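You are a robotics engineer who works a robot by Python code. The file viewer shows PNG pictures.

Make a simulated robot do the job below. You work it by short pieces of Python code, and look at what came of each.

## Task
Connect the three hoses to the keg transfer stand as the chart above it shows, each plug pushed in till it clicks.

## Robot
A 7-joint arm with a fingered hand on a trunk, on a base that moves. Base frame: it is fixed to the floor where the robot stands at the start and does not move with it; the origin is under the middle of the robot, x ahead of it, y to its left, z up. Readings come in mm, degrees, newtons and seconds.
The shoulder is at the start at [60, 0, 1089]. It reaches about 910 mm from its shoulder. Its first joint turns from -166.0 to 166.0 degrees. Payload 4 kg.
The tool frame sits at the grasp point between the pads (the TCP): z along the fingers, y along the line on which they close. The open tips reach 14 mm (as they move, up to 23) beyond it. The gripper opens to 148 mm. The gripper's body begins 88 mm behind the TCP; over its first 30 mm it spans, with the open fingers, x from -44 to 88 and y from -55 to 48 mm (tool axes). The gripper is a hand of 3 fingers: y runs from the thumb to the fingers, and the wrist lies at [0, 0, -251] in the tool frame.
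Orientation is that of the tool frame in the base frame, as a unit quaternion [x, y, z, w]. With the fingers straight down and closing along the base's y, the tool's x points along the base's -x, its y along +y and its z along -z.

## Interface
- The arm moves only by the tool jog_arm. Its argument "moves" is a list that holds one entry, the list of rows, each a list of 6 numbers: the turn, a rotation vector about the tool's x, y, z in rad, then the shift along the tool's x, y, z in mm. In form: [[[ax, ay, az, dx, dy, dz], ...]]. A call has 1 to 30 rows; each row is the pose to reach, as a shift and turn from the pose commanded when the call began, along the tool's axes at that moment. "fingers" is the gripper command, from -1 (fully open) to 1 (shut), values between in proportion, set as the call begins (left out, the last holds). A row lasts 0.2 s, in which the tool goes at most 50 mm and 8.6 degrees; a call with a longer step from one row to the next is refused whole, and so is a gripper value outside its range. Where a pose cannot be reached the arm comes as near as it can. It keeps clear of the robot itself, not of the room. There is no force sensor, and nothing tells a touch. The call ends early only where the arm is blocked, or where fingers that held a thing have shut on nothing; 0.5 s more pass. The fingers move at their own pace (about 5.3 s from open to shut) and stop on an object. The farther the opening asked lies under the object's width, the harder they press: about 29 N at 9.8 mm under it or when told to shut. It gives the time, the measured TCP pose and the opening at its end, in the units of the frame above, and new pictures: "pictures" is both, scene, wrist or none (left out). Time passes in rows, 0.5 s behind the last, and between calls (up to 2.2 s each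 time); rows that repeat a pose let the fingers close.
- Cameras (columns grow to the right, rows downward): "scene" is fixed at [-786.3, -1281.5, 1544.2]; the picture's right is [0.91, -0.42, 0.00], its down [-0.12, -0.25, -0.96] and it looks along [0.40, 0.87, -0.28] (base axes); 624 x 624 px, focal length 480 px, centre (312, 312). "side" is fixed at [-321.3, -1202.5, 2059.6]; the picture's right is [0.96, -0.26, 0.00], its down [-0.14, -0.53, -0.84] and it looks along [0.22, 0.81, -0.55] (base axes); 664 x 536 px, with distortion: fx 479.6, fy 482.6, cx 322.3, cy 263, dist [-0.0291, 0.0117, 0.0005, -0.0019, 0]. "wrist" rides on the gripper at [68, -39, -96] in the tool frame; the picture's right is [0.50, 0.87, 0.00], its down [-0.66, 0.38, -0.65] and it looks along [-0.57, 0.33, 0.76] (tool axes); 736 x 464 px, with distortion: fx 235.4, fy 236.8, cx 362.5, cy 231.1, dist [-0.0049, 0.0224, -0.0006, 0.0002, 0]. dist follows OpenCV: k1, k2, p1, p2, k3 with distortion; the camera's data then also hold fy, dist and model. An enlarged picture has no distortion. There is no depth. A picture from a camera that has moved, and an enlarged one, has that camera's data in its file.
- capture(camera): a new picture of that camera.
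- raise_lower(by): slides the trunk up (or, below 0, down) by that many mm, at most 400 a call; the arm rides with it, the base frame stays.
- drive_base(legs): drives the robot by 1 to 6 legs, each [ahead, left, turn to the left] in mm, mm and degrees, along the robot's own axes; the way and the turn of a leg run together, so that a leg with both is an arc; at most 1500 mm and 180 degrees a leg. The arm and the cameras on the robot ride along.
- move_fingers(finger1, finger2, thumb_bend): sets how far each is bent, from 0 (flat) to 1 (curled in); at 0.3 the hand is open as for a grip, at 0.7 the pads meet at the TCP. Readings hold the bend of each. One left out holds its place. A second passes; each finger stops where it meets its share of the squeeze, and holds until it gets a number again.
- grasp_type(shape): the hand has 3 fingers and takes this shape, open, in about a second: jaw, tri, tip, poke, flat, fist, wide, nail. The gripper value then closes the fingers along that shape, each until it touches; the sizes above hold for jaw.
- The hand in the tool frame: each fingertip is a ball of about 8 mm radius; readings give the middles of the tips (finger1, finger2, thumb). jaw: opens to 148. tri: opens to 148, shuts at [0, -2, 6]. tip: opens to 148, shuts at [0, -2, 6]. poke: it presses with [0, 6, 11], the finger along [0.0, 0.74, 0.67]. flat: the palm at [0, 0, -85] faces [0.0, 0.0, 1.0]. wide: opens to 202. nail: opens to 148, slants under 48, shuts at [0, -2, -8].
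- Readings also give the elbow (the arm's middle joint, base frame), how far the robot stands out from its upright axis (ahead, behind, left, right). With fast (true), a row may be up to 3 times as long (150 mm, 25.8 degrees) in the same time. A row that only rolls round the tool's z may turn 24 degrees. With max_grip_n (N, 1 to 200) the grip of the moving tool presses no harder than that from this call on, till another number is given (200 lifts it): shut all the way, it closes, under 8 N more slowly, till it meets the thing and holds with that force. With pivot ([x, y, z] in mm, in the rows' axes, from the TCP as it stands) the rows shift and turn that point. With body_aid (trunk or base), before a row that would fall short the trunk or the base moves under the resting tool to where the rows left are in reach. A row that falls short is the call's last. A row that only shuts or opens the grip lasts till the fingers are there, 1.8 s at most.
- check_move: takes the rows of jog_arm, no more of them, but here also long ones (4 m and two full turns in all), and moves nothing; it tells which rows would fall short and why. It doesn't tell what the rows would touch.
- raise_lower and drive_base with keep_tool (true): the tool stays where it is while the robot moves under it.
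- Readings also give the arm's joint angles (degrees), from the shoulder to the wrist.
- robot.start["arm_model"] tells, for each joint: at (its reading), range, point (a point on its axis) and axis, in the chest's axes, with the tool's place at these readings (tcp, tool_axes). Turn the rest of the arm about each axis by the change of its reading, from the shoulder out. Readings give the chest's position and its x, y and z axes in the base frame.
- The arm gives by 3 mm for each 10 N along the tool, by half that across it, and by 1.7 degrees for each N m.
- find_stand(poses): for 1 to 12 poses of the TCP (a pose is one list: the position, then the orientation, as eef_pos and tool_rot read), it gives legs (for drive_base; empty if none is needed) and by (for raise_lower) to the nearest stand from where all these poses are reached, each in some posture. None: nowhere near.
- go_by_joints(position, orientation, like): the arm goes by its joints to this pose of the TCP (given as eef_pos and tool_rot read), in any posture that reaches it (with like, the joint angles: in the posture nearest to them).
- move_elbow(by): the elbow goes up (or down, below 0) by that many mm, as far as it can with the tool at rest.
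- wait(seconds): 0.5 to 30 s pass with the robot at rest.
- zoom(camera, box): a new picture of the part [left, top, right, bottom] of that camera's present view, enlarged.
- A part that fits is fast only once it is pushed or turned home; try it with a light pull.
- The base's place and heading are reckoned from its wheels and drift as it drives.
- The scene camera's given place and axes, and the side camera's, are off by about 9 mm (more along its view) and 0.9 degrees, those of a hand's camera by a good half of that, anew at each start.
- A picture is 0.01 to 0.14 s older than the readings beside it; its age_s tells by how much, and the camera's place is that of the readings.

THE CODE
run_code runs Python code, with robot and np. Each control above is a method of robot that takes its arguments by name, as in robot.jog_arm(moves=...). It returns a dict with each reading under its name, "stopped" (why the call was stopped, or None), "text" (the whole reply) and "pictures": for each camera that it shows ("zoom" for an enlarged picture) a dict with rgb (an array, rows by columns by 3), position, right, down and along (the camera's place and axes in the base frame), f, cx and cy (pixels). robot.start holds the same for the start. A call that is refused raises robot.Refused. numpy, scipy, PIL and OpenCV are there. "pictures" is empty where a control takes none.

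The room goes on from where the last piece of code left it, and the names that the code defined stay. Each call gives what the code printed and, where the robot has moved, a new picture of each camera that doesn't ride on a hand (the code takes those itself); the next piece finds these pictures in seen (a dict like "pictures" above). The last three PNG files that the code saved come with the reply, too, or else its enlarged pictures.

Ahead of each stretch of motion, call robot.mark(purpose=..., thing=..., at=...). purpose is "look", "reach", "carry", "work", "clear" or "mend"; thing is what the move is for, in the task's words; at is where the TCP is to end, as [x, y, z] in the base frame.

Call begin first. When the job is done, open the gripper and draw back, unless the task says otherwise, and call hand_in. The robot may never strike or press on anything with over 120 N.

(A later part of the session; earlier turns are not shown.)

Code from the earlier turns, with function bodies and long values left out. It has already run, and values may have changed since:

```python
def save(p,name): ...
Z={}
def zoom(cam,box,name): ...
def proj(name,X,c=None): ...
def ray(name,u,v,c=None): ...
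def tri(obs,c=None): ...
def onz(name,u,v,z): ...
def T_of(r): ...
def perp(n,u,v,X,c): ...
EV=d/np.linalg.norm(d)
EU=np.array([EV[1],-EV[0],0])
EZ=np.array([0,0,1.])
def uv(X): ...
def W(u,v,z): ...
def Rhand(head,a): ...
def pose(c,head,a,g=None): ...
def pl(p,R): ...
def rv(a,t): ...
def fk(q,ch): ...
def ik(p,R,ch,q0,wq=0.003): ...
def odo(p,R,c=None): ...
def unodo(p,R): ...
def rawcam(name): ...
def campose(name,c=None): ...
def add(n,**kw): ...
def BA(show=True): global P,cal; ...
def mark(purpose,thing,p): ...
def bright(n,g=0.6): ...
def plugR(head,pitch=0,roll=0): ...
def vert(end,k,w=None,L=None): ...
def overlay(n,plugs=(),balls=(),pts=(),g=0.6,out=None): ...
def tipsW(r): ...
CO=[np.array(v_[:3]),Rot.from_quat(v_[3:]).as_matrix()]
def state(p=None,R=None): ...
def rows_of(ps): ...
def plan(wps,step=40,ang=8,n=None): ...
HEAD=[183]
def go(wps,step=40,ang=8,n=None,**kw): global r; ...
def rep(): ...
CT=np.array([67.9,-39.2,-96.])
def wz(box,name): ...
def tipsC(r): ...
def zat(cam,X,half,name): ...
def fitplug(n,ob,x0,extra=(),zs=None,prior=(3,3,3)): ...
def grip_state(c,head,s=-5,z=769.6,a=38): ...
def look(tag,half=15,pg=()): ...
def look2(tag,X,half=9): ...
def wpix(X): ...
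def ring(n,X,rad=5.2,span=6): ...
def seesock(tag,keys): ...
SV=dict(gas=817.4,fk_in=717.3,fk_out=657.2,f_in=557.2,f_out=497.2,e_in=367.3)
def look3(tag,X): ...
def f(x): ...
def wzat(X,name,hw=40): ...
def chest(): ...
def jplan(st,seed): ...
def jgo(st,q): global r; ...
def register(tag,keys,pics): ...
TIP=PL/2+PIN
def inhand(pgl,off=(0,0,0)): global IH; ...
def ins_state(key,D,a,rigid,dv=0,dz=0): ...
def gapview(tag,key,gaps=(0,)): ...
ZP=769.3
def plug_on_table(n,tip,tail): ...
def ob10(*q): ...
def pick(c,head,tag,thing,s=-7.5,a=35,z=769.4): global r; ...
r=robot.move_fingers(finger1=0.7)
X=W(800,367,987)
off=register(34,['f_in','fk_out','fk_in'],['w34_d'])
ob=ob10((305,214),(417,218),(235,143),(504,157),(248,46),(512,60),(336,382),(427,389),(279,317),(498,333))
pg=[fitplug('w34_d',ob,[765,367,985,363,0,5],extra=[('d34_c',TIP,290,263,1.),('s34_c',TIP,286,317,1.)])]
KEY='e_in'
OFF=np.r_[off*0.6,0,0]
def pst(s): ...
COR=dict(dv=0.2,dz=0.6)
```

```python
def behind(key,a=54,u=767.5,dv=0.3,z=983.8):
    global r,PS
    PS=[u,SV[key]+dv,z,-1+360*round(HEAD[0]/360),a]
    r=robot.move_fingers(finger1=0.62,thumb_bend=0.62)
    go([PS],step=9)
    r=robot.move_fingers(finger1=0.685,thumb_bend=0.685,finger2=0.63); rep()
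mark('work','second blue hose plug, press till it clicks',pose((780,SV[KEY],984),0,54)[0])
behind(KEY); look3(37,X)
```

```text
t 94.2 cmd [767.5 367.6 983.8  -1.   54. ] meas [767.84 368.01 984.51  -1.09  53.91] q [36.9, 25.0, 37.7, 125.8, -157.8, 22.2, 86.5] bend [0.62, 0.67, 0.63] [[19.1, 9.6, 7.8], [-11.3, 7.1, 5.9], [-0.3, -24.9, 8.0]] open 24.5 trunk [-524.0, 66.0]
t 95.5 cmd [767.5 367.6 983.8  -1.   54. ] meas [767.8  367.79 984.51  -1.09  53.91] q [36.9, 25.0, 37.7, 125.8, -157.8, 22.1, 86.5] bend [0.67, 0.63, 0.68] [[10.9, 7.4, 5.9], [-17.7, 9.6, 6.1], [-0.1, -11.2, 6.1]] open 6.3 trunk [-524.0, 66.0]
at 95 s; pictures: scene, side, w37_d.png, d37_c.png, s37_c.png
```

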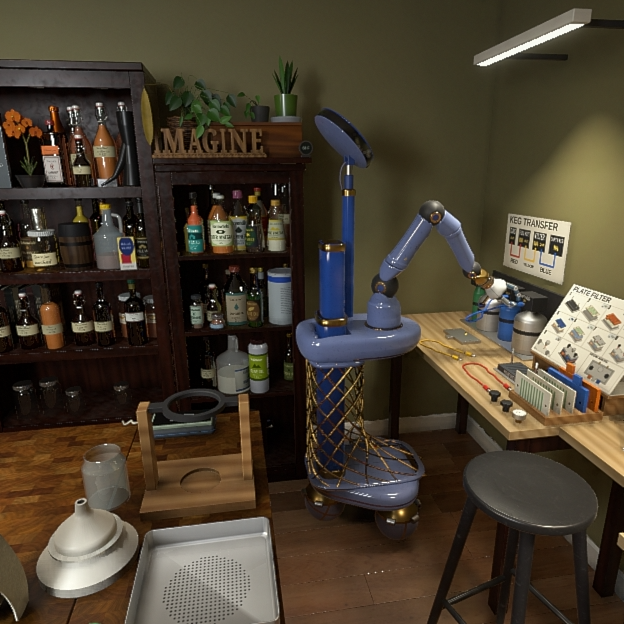

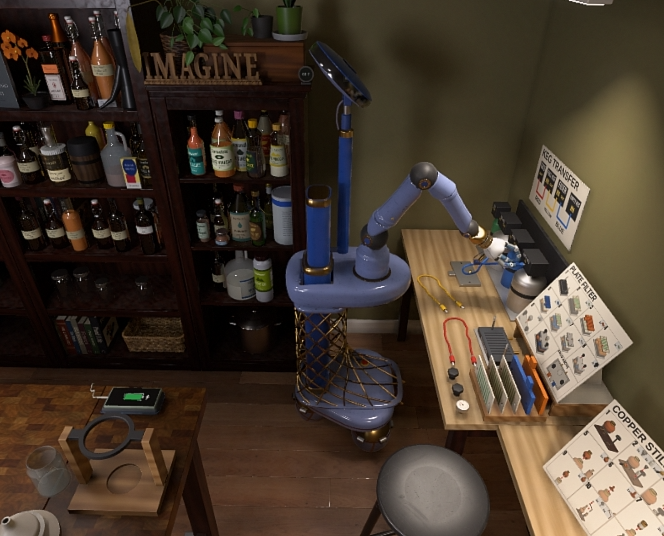

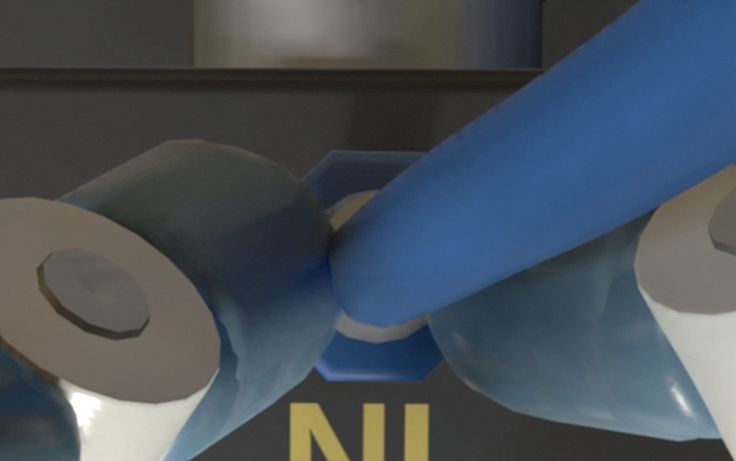

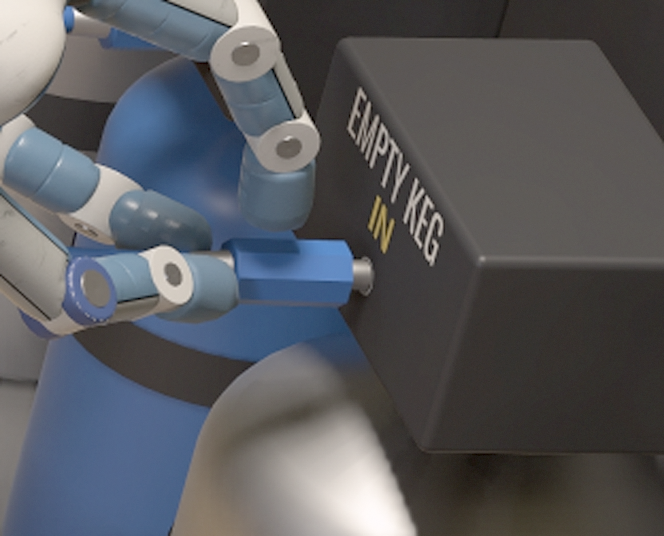

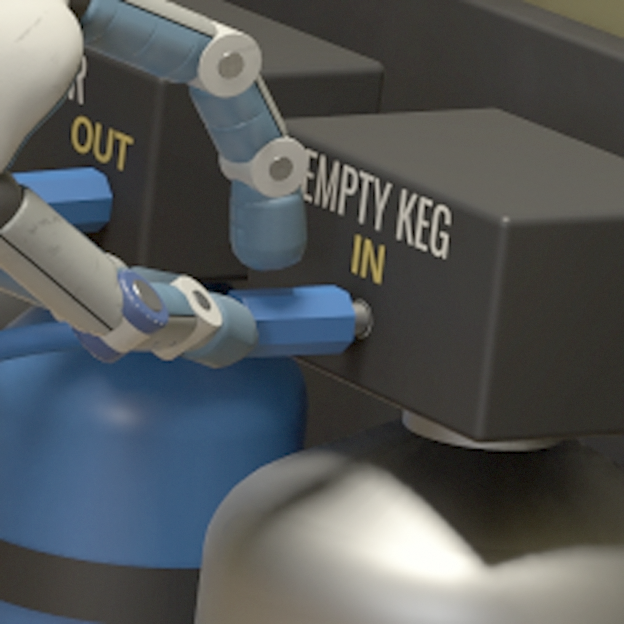

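```python
def press(key,tag,u=786):
    s=list(PS); s[0]=u; go([s],step=3.2); look3(tag,P[key]-EU*16); gapview(tag,key); bright('w%s_d'%tag); bright('s%s_c'%tag)
press(KEY,38)
```

```text
t 97.4 cmd [786.  367.6 983.8  -1.   54. ] meas [779.28 367.56 986.22  -1.07  53.45] q [42.4, 29.2, 45.2, 122.7, -147.3, 22.7, 72.8] bend [0.67, 0.63, 0.68] [[12.2, 6.9, 6.8], [-17.7, 9.6, 6.1], [0.5, -12.4, 6.6]] open 8.2 trunk [-524.0, 66.0]
at 98 s; pictures: scene, side, d38_g.png, w38_d.png, s38_c.png
```

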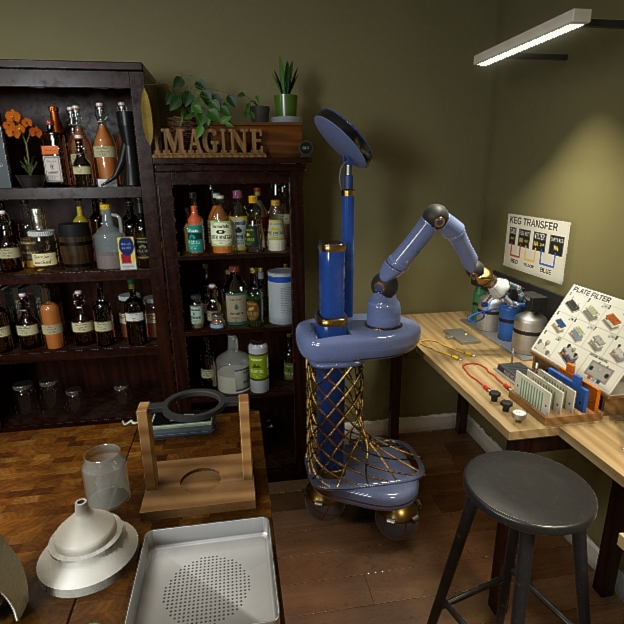

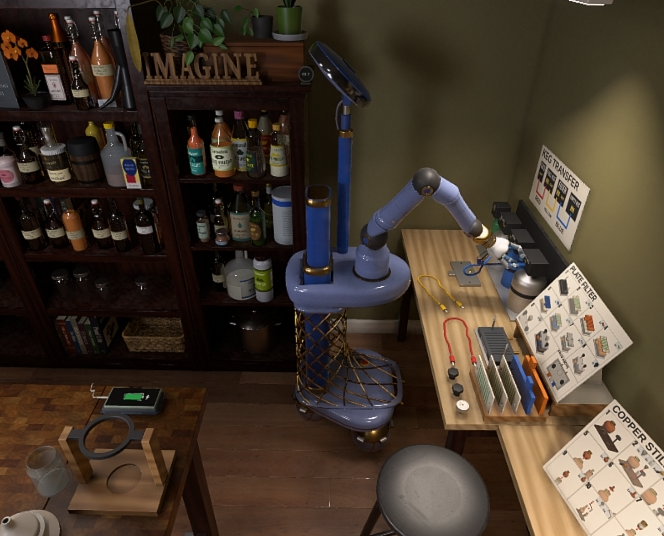

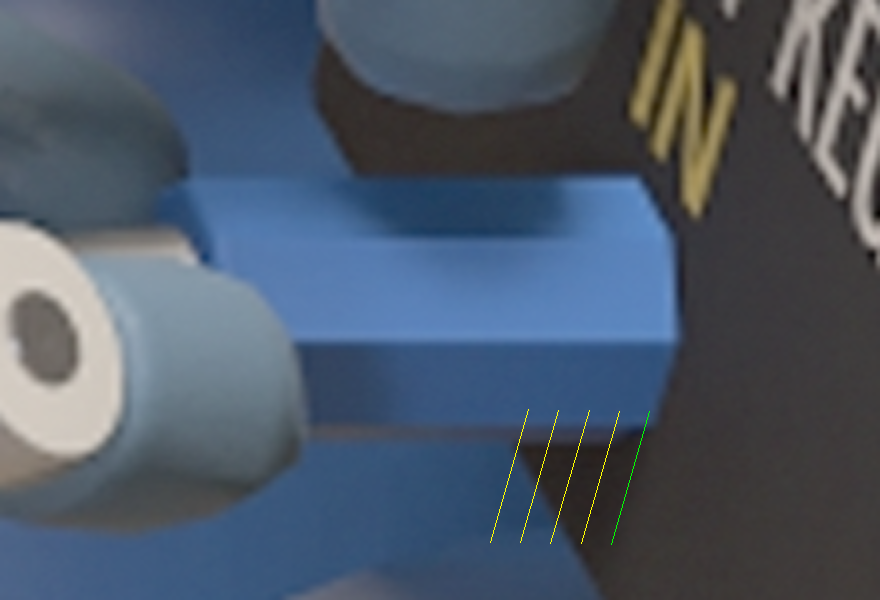

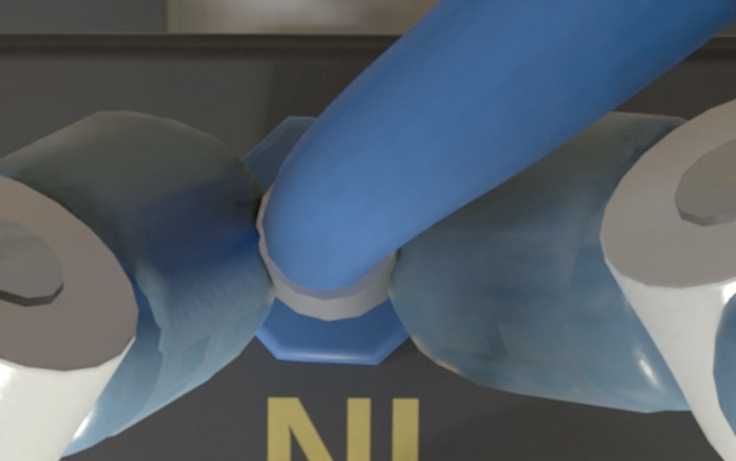

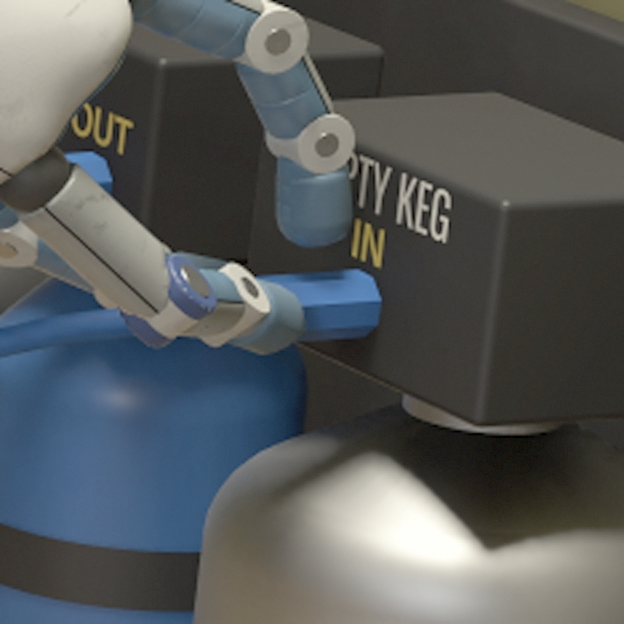

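```python
def finish(key,tag,thing):
    global r
    s=list(PS); s[0]=776; s[2]+=0.7; mark('work',thing+', light pull',pst(s)); go([s],step=4.5)
    mark('clear',thing,pst([745,s[1],1035,0,48])); r=robot.move_fingers(finger1=0.615,thumb_bend=0.615); rep(); gapview(tag,key)
finish(KEY,39,'second blue hose plug')
zoom('side',[410,225,530,322],'d39_b'); bright('d39_b'); zoom('scene',[420,265,530,375],'s39_b'); bright('s39_b')
```

```text
t 98.7 cmd [776.  367.6 984.5  -1.   54. ] meas [776.11 365.28 984.21  -1.14  54.06] q [44.1, 29.2, 46.9, 124.2, -149.2, 24.2, 74.1] bend [0.67, 0.63, 0.7] [[10.0, 9.2, 6.5], [-17.7, 9.6, 6.1], [0.0, -9.4, 6.5]] open 6.4 trunk [-524.0, 66.0]
t 99.9 cmd [776.  367.6 984.5  -1.   54. ] meas [774.73 366.77 983.51  -0.94  54.11] q [44.1, 29.2, 47.0, 124.3, -149.1, 24.2, 74.1] bend [0.61, 0.63, 0.61] [[20.9, 12.7, 5.9], [-17.7, 9.6, 6.1], [0.3, -24.5, 6.1]] open 28.1 trunk [-524.0, 66.0]
at 100 s; pictures: scene, side, d39_g.png, d39_b.png, s39_b.png
```

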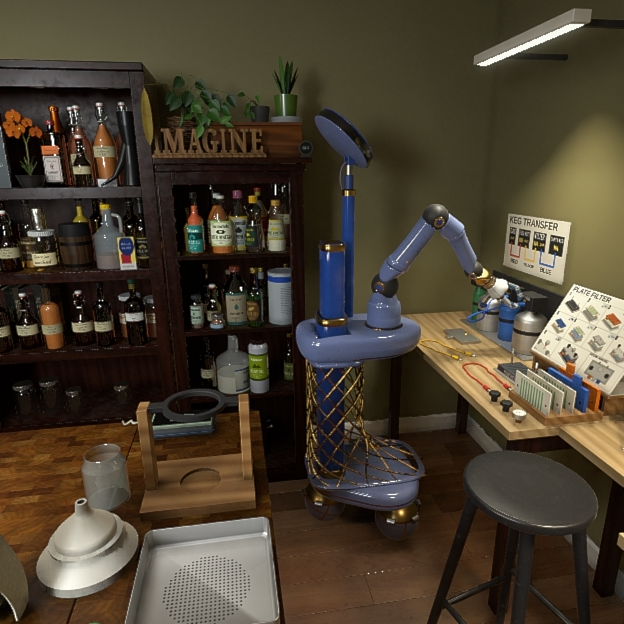

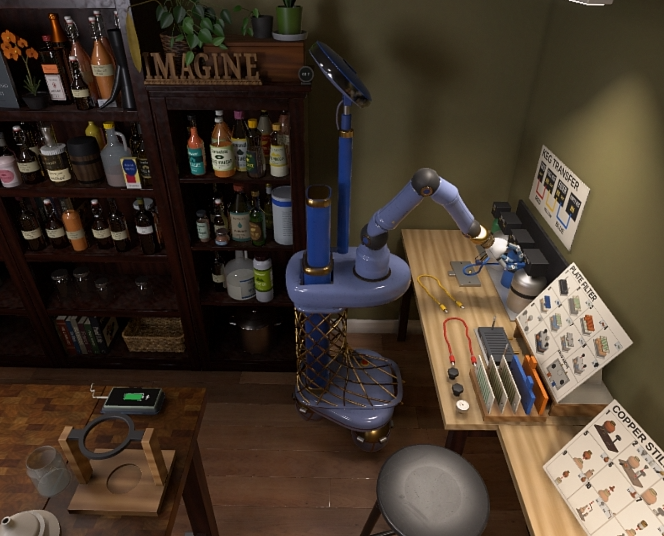

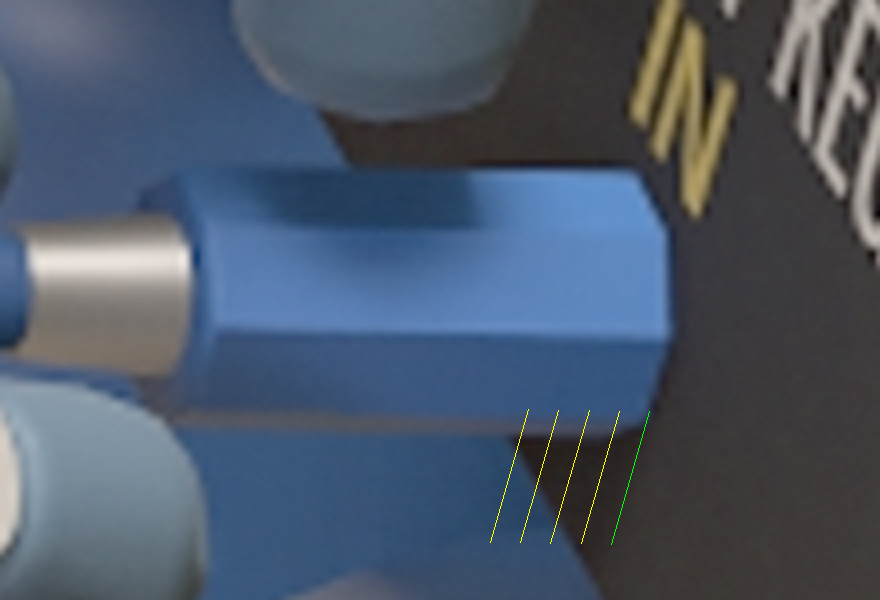

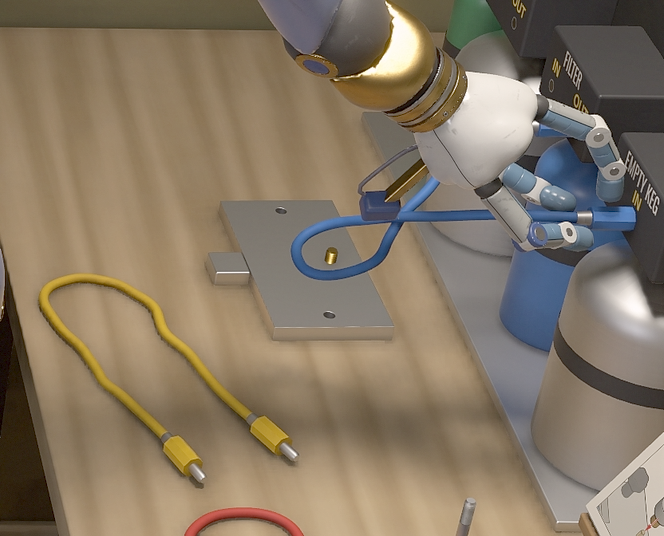

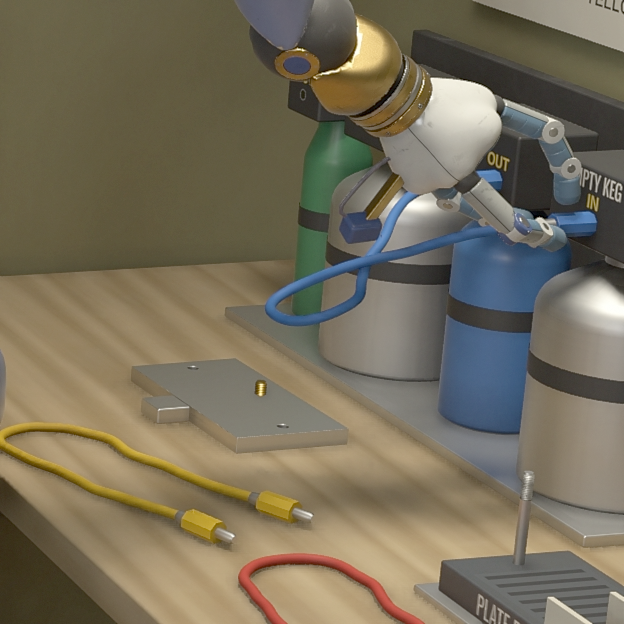

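```python
LOOP=[tri(o) for o in ([('d39_b',295,250),('s39_b',269,305)],[('d39_b',400,217),('s39_b',368,260)],[('d39_b',330,275),('s39_b',300,321)],[('d39_b',340,221),('s39_b',315,277)])]
print([uv(x) for x in LOOP])
cB,hB=plug_on_table('d39_b',(296,459),(248,416)); print(uv(P['yB_c']),uv(P['yB_t'])-uv(P['yB_c']))
cB=uv(P['yB_c']); hB=-71.0
pre=grip_state(cB+[-22,0,0],hB+360,s=-14,z=805,a=35)
def handpts(p,R): return [p+R@np.array(x,float) for x in ([0,0,0],[0,0,-50],[0,0,-105],[0,0,-160],[0,0,-205],[0,0,-251],[74,-43,-106])],[30,50,50,32,36,40,18]
def clearance(ps,pts):
    out=[]
    for p,R in ps:
        c,rad=handpts(p,R); out.append(min(np.linalg.norm(a-x)-b for a,b in zip(c,rad) for x in pts))
    return np.round(out)
wps=[[750,367,1030,356,49],[650,360,1035,325,38],[535,370,925,295,35],pre]
ps,sts=plan(wps); print(len(ps),clearance(ps,LOOP)); q=np.array(r['joint angles'])
g=grip_state(cB,hB,s=-7.5,a=35); print(clearance([pose(g[:3],g[3],g[4])],LOOP))
for p,R in ps[1::2]:
    q,e=ik(*unodo(p,R),chest(),q); print(q.round(0),round(e,1),uv(fk(q,chest())[2][3]).round(0))
print(robot.check_move(moves=[rows_of(ps)])['text'])
```

```text
[array([592.95, 422.64, 915.68]), array([666.65, 417.15, 949.92]), array([616.45, 410.58, 903.52]), array([628.07, 428.29, 936.41])]
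len 59.11183916151969
[587.76 378.08 769.3 ] -63.96020903923806
[589.78 379.08 769.01] [ 10.46 -30.06   0.12]
16 [61. 88. 90. 89. 84. 82. 83. 83. 80. 66. 55. 36. 19. 11.  8.  5.]
[8.]
[  26.   15.   25.  123. -145.    9.   81.] 0.0 [ 318.  355. 1406.]
[ 19.   8.  21. 125. -76.  12.  23.] 0.0 [ 288.  378. 1417.]
[  6.   5.  13. 126. -57.  26.  22.] 0.0 [ 269.  395. 1422.]
[ -4.   2.   8. 130. -54.  37.  35.] 0.0 [ 253.  402. 1425.]
[-12.   5.   5. 138. -57.  43.  60.] 0.0 [ 268.  411. 1422.]
[-18.  15.   2. 140. -62.  41.  81.] 0.0 [ 324.  434. 1404.]
[-22.  30.  -0. 135. -69.  38.  96.] 0.0 [ 393.  467. 1362.]
[-22.  38.  -1. 130. -72.  37. 101.] 0.0 [ 426.  482. 1330.]
every row is in reach
fingertips at the last pose, as now bent (base frame): [[670.0, 215.0, 803.0], [649.0, 187.0, 822.0], [626.0, 214.0, 803.0]]
at 100 s; pictures: scene, side
```

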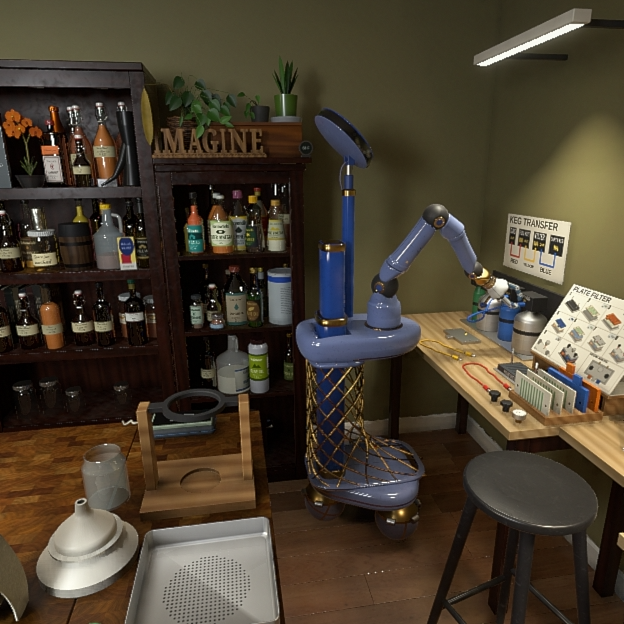

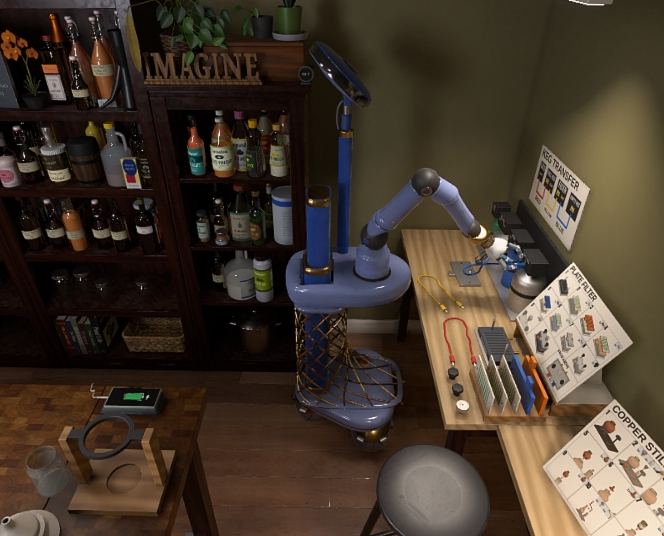

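```python
cB=np.array([589.5,378.7,ZP]); hB=-65.0
pre=grip_state(cB+[-18,0,0],hB+360,s=-16,z=803,a=35); g=grip_state(cB,hB,s=-7.5,a=35)
mark('reach','yellow hose plug',pst(g))
go([[750,367,1030,356,49],[650,360,1035,327,38],[535,370,925,298,35],pre])
wzat(W(*cB),'w40_a',60); print(uv(Z['w40_a']['read'][0]-Z['w40_a']['position'])); zat('side',W(*cB),10,'d40_f'); bright('d40_f')
```

```text
t 103.7 cmd [564.74 393.2  803.   -65.    35.  ] meas [563.83 392.95 802.83 -64.85  35.22] q [-7.2, 39.3, 16.1, 132.9, -85.4, 45.3, 106.0] bend [0.61, 0.63, 0.61] [[20.9, 12.7, 5.9], [-18.1, 11.2, 6.2], [0.3, -24.5, 6.1]] open 28.0 trunk [-524.0, 66.0]
[-2.34 -1.41 -0.23]
at 104 s; pictures: scene, side, w40_a.png, d40_f.png
```

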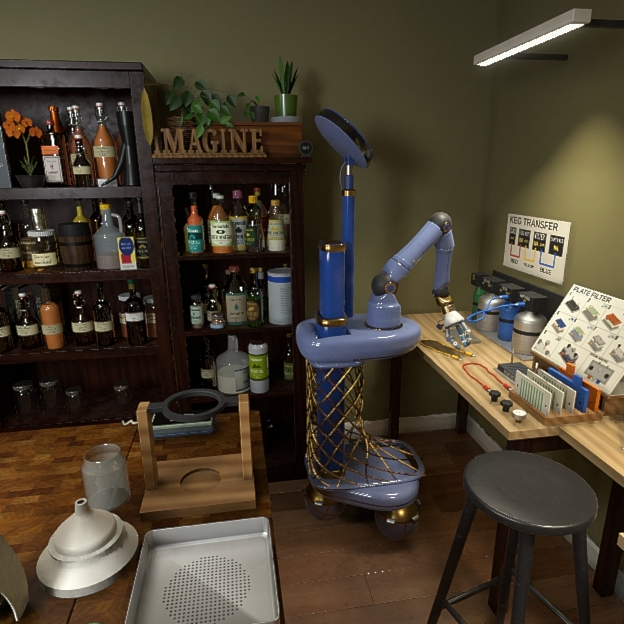

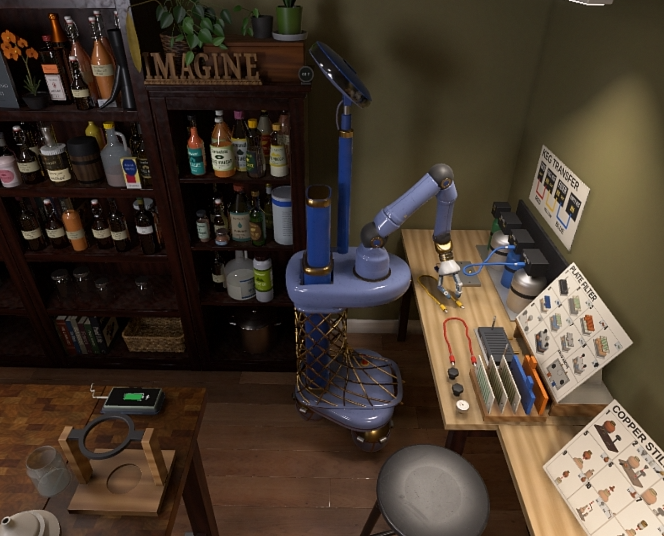

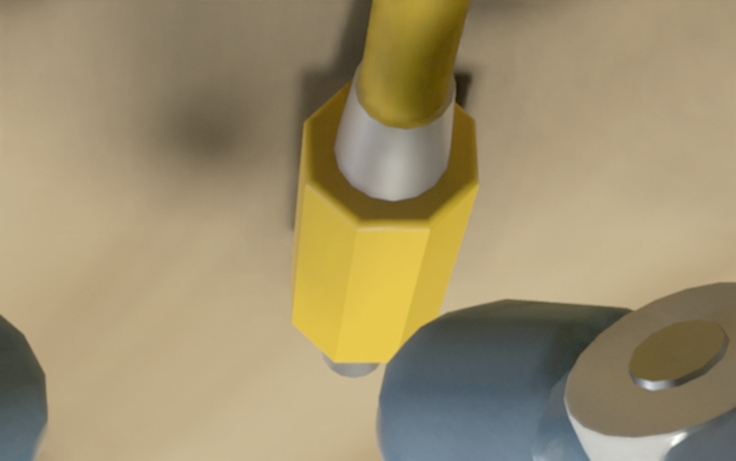

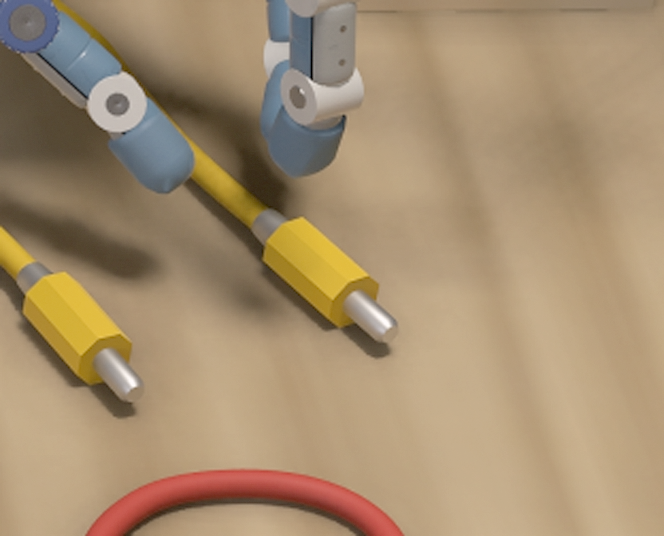

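```python
ob=ob10((357,226),(430,226),(303,184),(479,184),(303,123),(475,121),(333,362),None,(292,321),None)
Z['w40_a']['position']=CO[0]+CO[1]@CT+W(-0.7,-0.3,0)
pg=[fitplug('w40_a',ob,[*cB,hB,0,0],extra=[('d40_f',TIP,391,335,2),('d40_f',0,320,272,2)])]
c=uv(pg[0][0]); d=uv(pg[0][1][:,0]); h=np.degrees(np.arctan2(d[1],d[0])); assert np.linalg.norm(c-cB)<4 and abs(h-hB)<6
def pick(c,head,tag,thing,s=-8,a=35,z=769.4,f2=0.668):
    global r
    head+=360*round((HEAD[0]-head)/360); g=grip_state(c,head,s=s,z=z,a=a); mid=grip_state(c,head,s=s-1,z=z+16,a=a)
    mark('reach',thing,pst(g)); go([mid,g],step=14)
    r=robot.move_fingers(finger1=0.7,thumb_bend=0.7,finger2=f2); rep()
    wz([335,150,405,240],'w%s_a'%tag); overlay('w%s_a'%tag,[],tipsC(r)); return g
g=pick(c,h,41,'yellow hose plug')
zoom('side',[410,225,530,322],'d41_b'); bright('d41_b')
```

```text
plug [589.77 378.08 768.68 -63.79  -0.48  -0.03] tip [604.23 348.7  768.41] rms 0.76
t 104.9 cmd [586.23 385.26 769.4  -63.79  35.  ] meas [584.05 384.34 770.54 -63.58  35.07] q [-6.9, 45.7, 13.4, 128.4, -91.0, 43.9, 107.7] bend [0.61, 0.63, 0.61] [[20.9, 12.7, 5.9], [-18.1, 11.2, 6.2], [0.3, -23.5, 6.3]] open 26.4 trunk [-524.0, 66.0]
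t 106.5 cmd [586.23 385.26 769.4  -63.79  35.  ] meas [584.62 386.3  770.84 -63.55  35.03] q [-6.9, 45.5, 13.5, 128.4, -90.7, 43.9, 107.5] bend [0.65, 0.66, 0.69] [[9.9, 9.4, 8.9], [-13.0, 8.3, 6.1], [-0.1, -16.1, 9.2]] open 12.9 trunk [-524.0, 66.0]
at 106 s; pictures: scene, side, w41_a.png, d41_b.png
```

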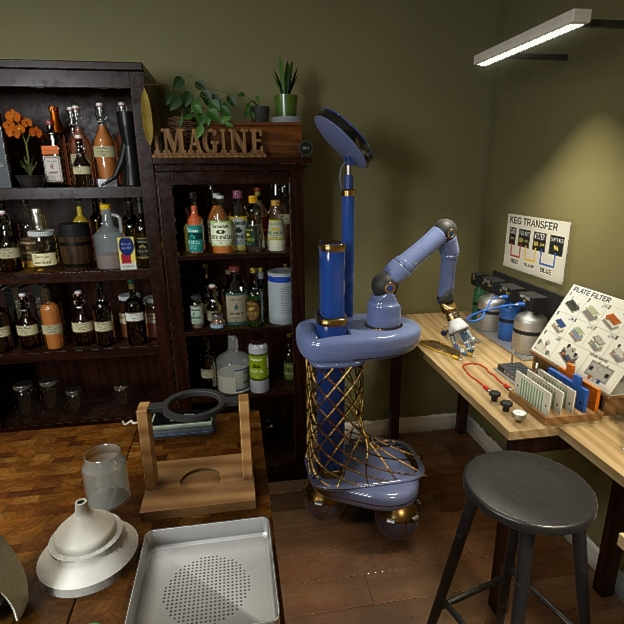

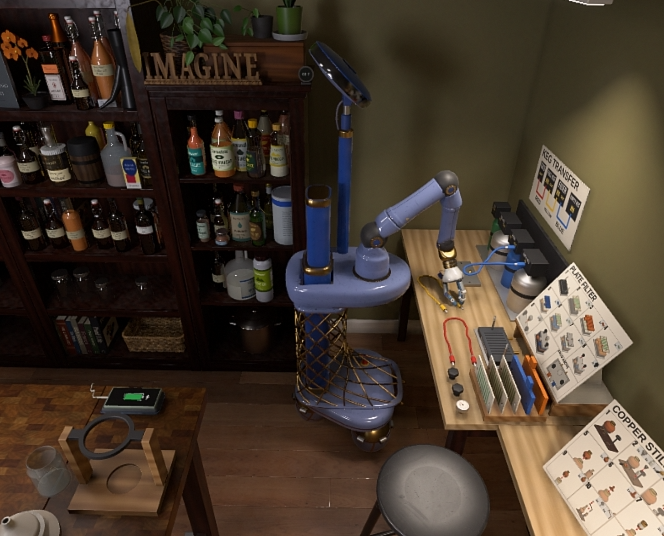

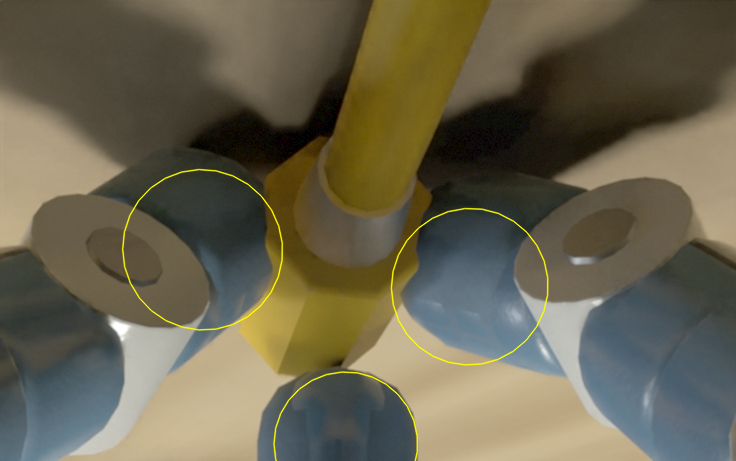

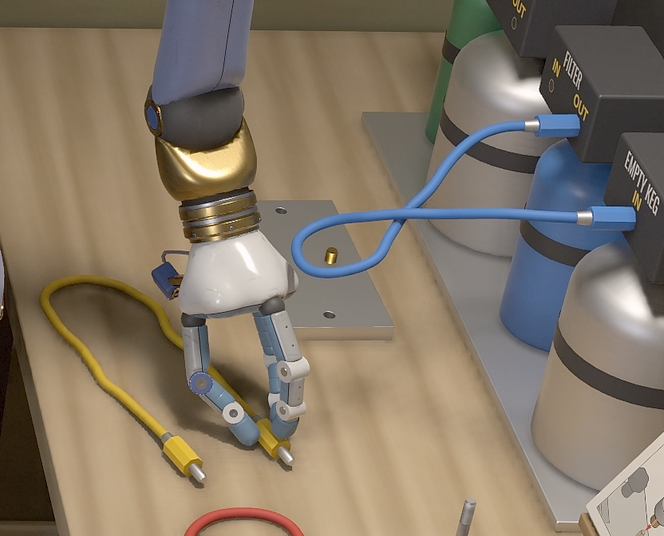

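```python
KEY='fk_out'; st=[760,SV[KEY],989.5,364,33]; mark('carry','yellow hose plug to FULL KEG OUT',pst(st))
wps=[[574,392,797,296,35],[535,410,910,298,35],[535,420,1130,305,38],[535,470,1245,312,40],[535,570,1258,322,40]]
ps,_=plan(wps,step=34); t=robot.check_move(moves=[rows_of(ps)])['text']; print(len(ps),t,clearance(ps,LOOP)); assert t.startswith('every')
go(wps,step=34)
zoom('side',[400,215,530,320],'d42_b'); bright('d42_b'); zoom('scene',[400,235,530,365],'s42_b'); bright('s42_b'); wz([335,150,405,240],'w42_a'); overlay('w42_a')
```

```text
20 every row is in reach
fingertips at the last pose, as now bent (base frame): [[686.0, 393.0, 1258.0], [684.0, 375.0, 1274.0], [663.0, 380.0, 1256.0]] [  6.   3.   6.   9.  25.  32.  49.  74. 103. 132. 160. 189. 221. 256. 287. 304. 315. 327. 337. 341.]
t 111.0 cmd [ 535.  570. 1258.  -38.   40.] meas [ 535.35  569.42 1257.51  -38.15   40.05] q [-12.9, -4.8, 36.6, 94.4, -37.1, 88.0, 28.5] bend [0.65, 0.66, 0.7] [[11.7, 9.3, 9.5], [-13.0, 8.3, 6.1], [-0.9, -16.4, 12.5]] open 12.9 trunk [-524.0, 66.0]
at 111 s; pictures: scene, side, d42_b.png, s42_b.png, w42_a.png
```

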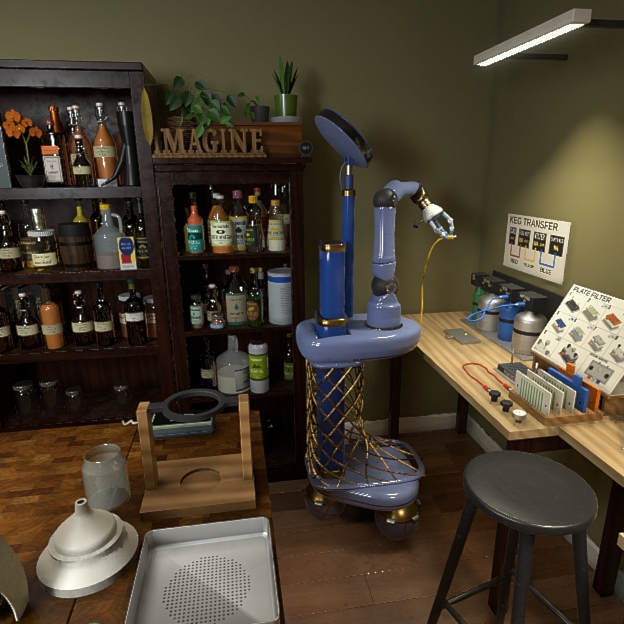

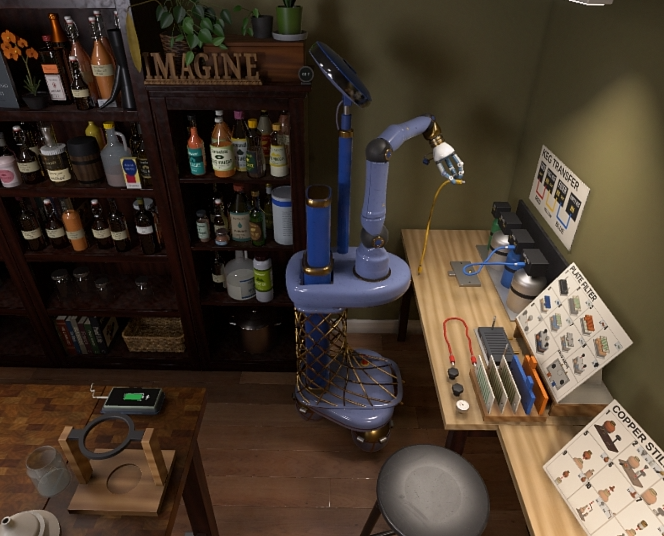

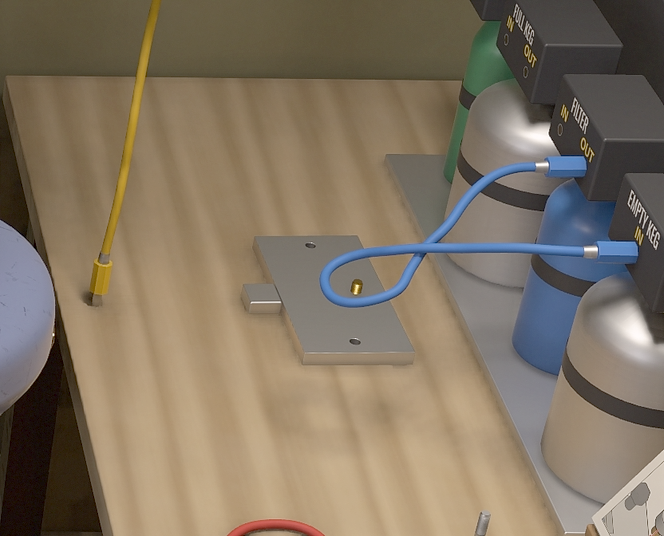

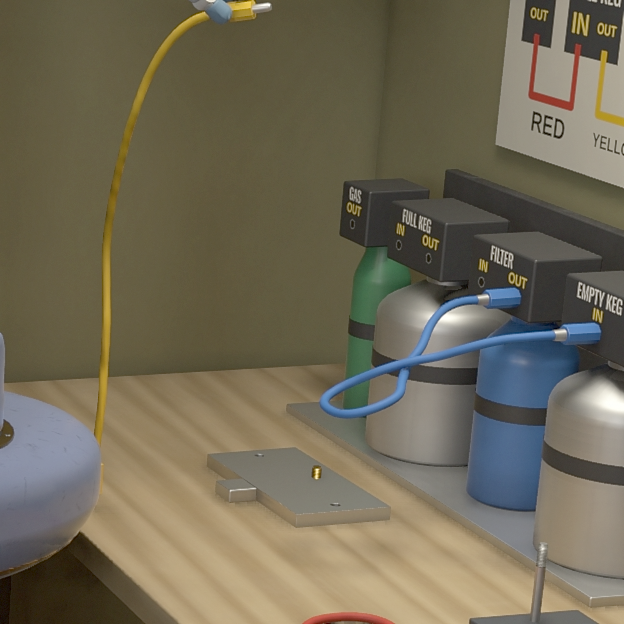

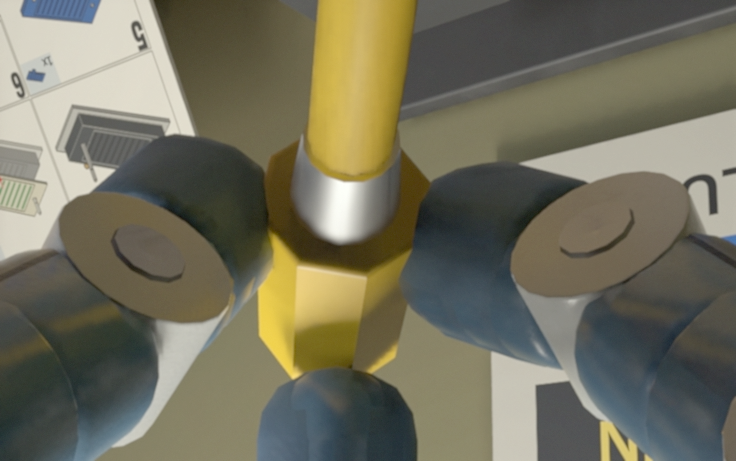

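```python
print(uv(onz('d42_b',97,305,763)))
st=[760,SV[KEY]+1,990,363,32]
go([[635,600,1235,338,38],[715,642,1110,355,34],st],step=32)
X=P[KEY]-EU*16; look3(43,X)
off=register(43,['f_in','fk_in','gas'],['w43_d']); bright('w43_d',.8); bright('d43_c'); bright('s43_c')
```

```text
[450.07 600.13 763.  ]
t 114.4 cmd [760.  658.2 990.    3.   32. ] meas [759.48 658.13 990.18   2.94  31.99] q [-9.7, 34.3, 29.6, 91.9, -53.4, 39.3, 5.3] bend [0.65, 0.66, 0.7] [[11.7, 9.3, 9.5], [-13.0, 8.3, 6.1], [-0.9, -16.4, 12.5]] open 12.9 trunk [-524.0, 66.0]
f_in score,dv,dz [30.56  0.2   0.2 ]
fk_in score,dv,dz [5.72 6.4  3.9 ]
gas score,dv,dz [36.53  0.9   0.7 ]
hand offset [ 0.42 -0.48 -0.59] [ 0.01  0.57 -0.14 -0.62  0.35 -0.4  -0.49]
at 114 s; pictures: scene, side, w43_d.png, d43_c.png, s43_c.png
```

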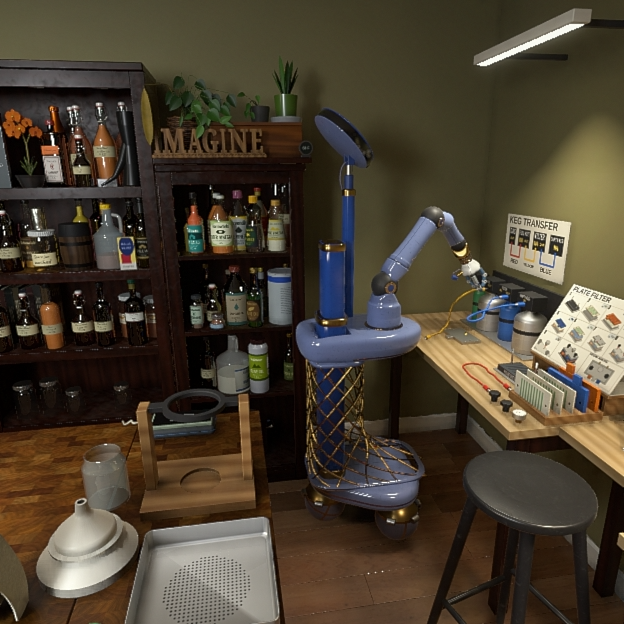

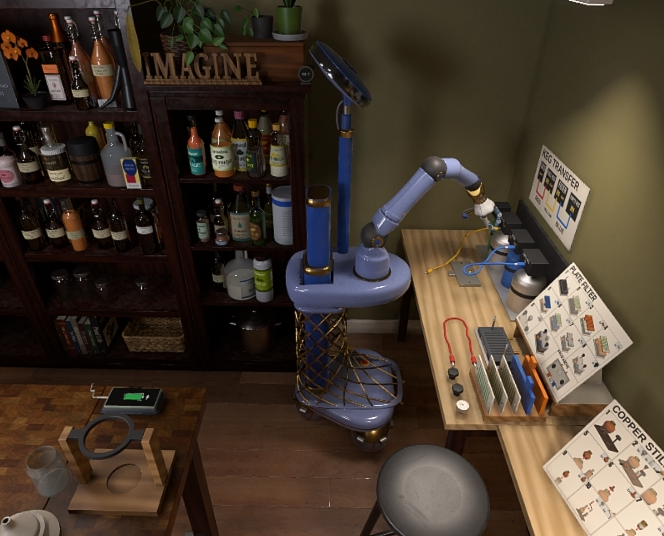

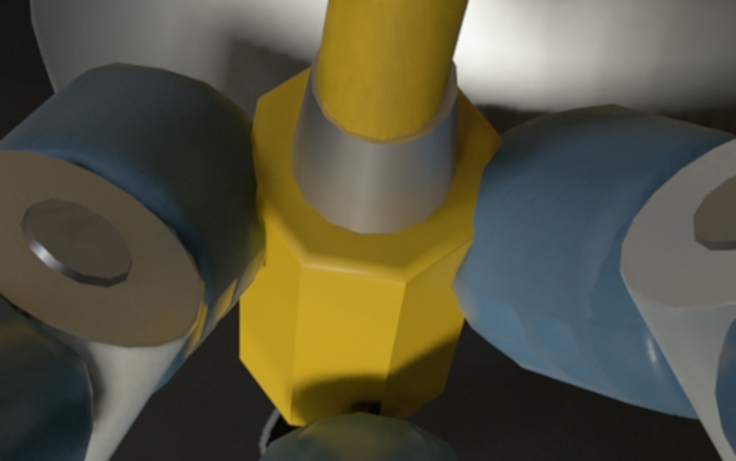

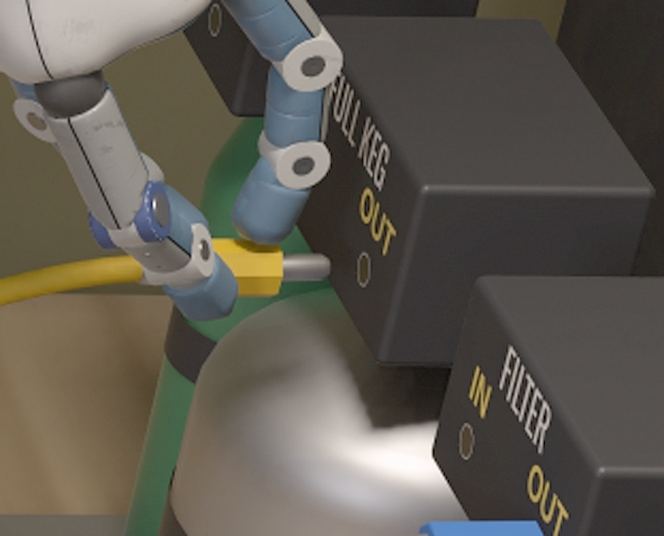

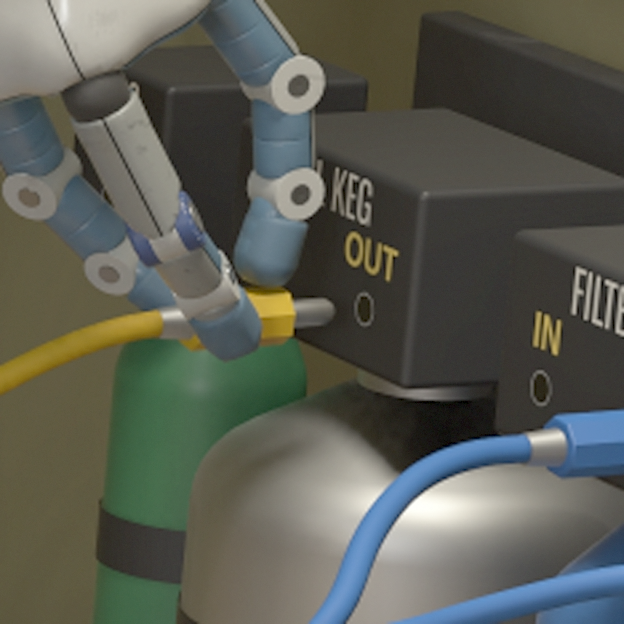

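```python
def fit_held(tag,key,ob,dtip,stip,off):
    global pg
    s=state(); pg=[fitplug('w%s_d'%tag,ob,[s[0]+11,s[1],s[2]-5,360,0,5],extra=[('d%s_c'%tag,TIP,*dtip,1.),('s%s_c'%tag,TIP,*stip,1.)])]
    for n in ['w%s_d'%tag,'d%s_c'%tag,'s%s_c'%tag]: overlay(n,pg,pts=[P[key]]+([P[key]+5.2*(np.cos(t)*EV+np.sin(t)*EZ) for t in np.arange(0,6.28,.52)] if n[0]=='w' else []))
    inhand(pg[0],off); print([ring(n,P[key])[0]-proj(n,P[key]) for n in ('d%s_c'%tag,'s%s_c'%tag)])
fit_held(43,KEY,ob10((302,261),(407,276),None,None,(258,98),(500,136),(291,424),None,(240,357),(443,391)),(331,266),(332,311),off)
```

```text
plug [773.27 657.96 984.12 360.27   1.36   8.37] tip [806.01 658.12 984.9 ] rms 0.91
pinch on plug [-7.66  0.    2.56] phi 30.598969477848392
[array([-2.21, -0.03]), array([-2.82,  0.07])]
at 114 s; pictures: w43_d.png, d43_c.png, s43_c.png
```

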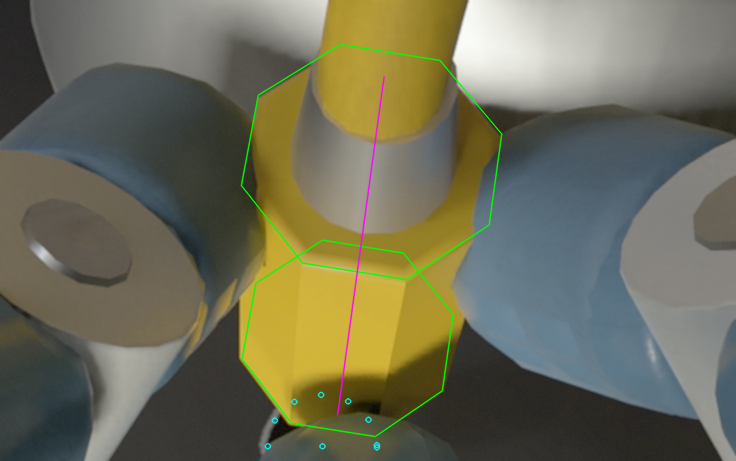

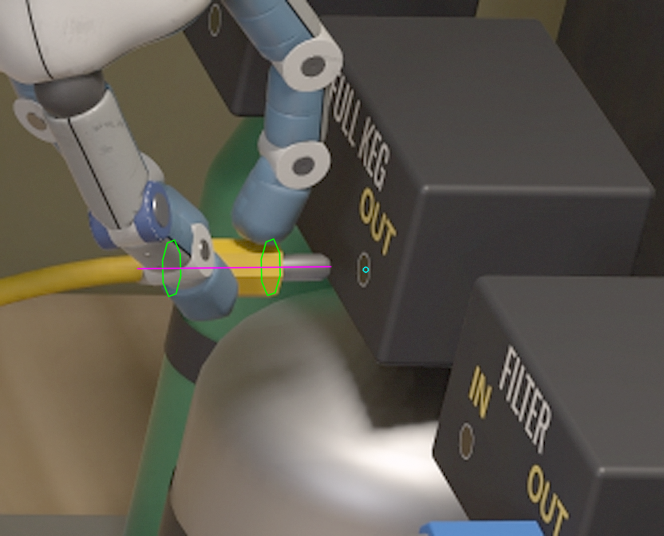

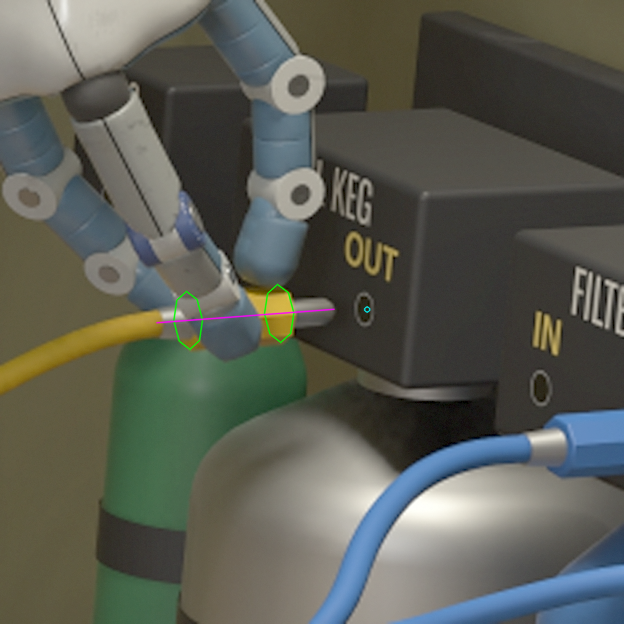

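```python
OFF=np.r_[off,0,0]; COR=dict(dv=-0.3,dz=0.2)
mark('work','yellow hose plug into FULL KEG OUT',pst(ins_state(KEY,14,50,False)))
go([ins_state(KEY,-5,32,True,**COR)-OFF,ins_state(KEY,5,32,True,**COR)-OFF],step=3.5,ang=2)
look3(44,X)
```

```text
t 115.6 cmd [775.19 657.2  989.85   2.73  32.  ] meas [774.4  656.78 989.38   2.81  31.96] q [-9.3, 36.3, 29.8, 88.5, -52.7, 40.3, 2.9] bend [0.65, 0.66, 0.7] [[11.7, 9.3, 9.5], [-13.0, 8.3, 6.1], [-0.9, -16.4, 12.5]] open 12.9 trunk [-524.0, 66.0]
at 116 s; pictures: scene, side, w44_d.png, d44_c.png, s44_c.png
```

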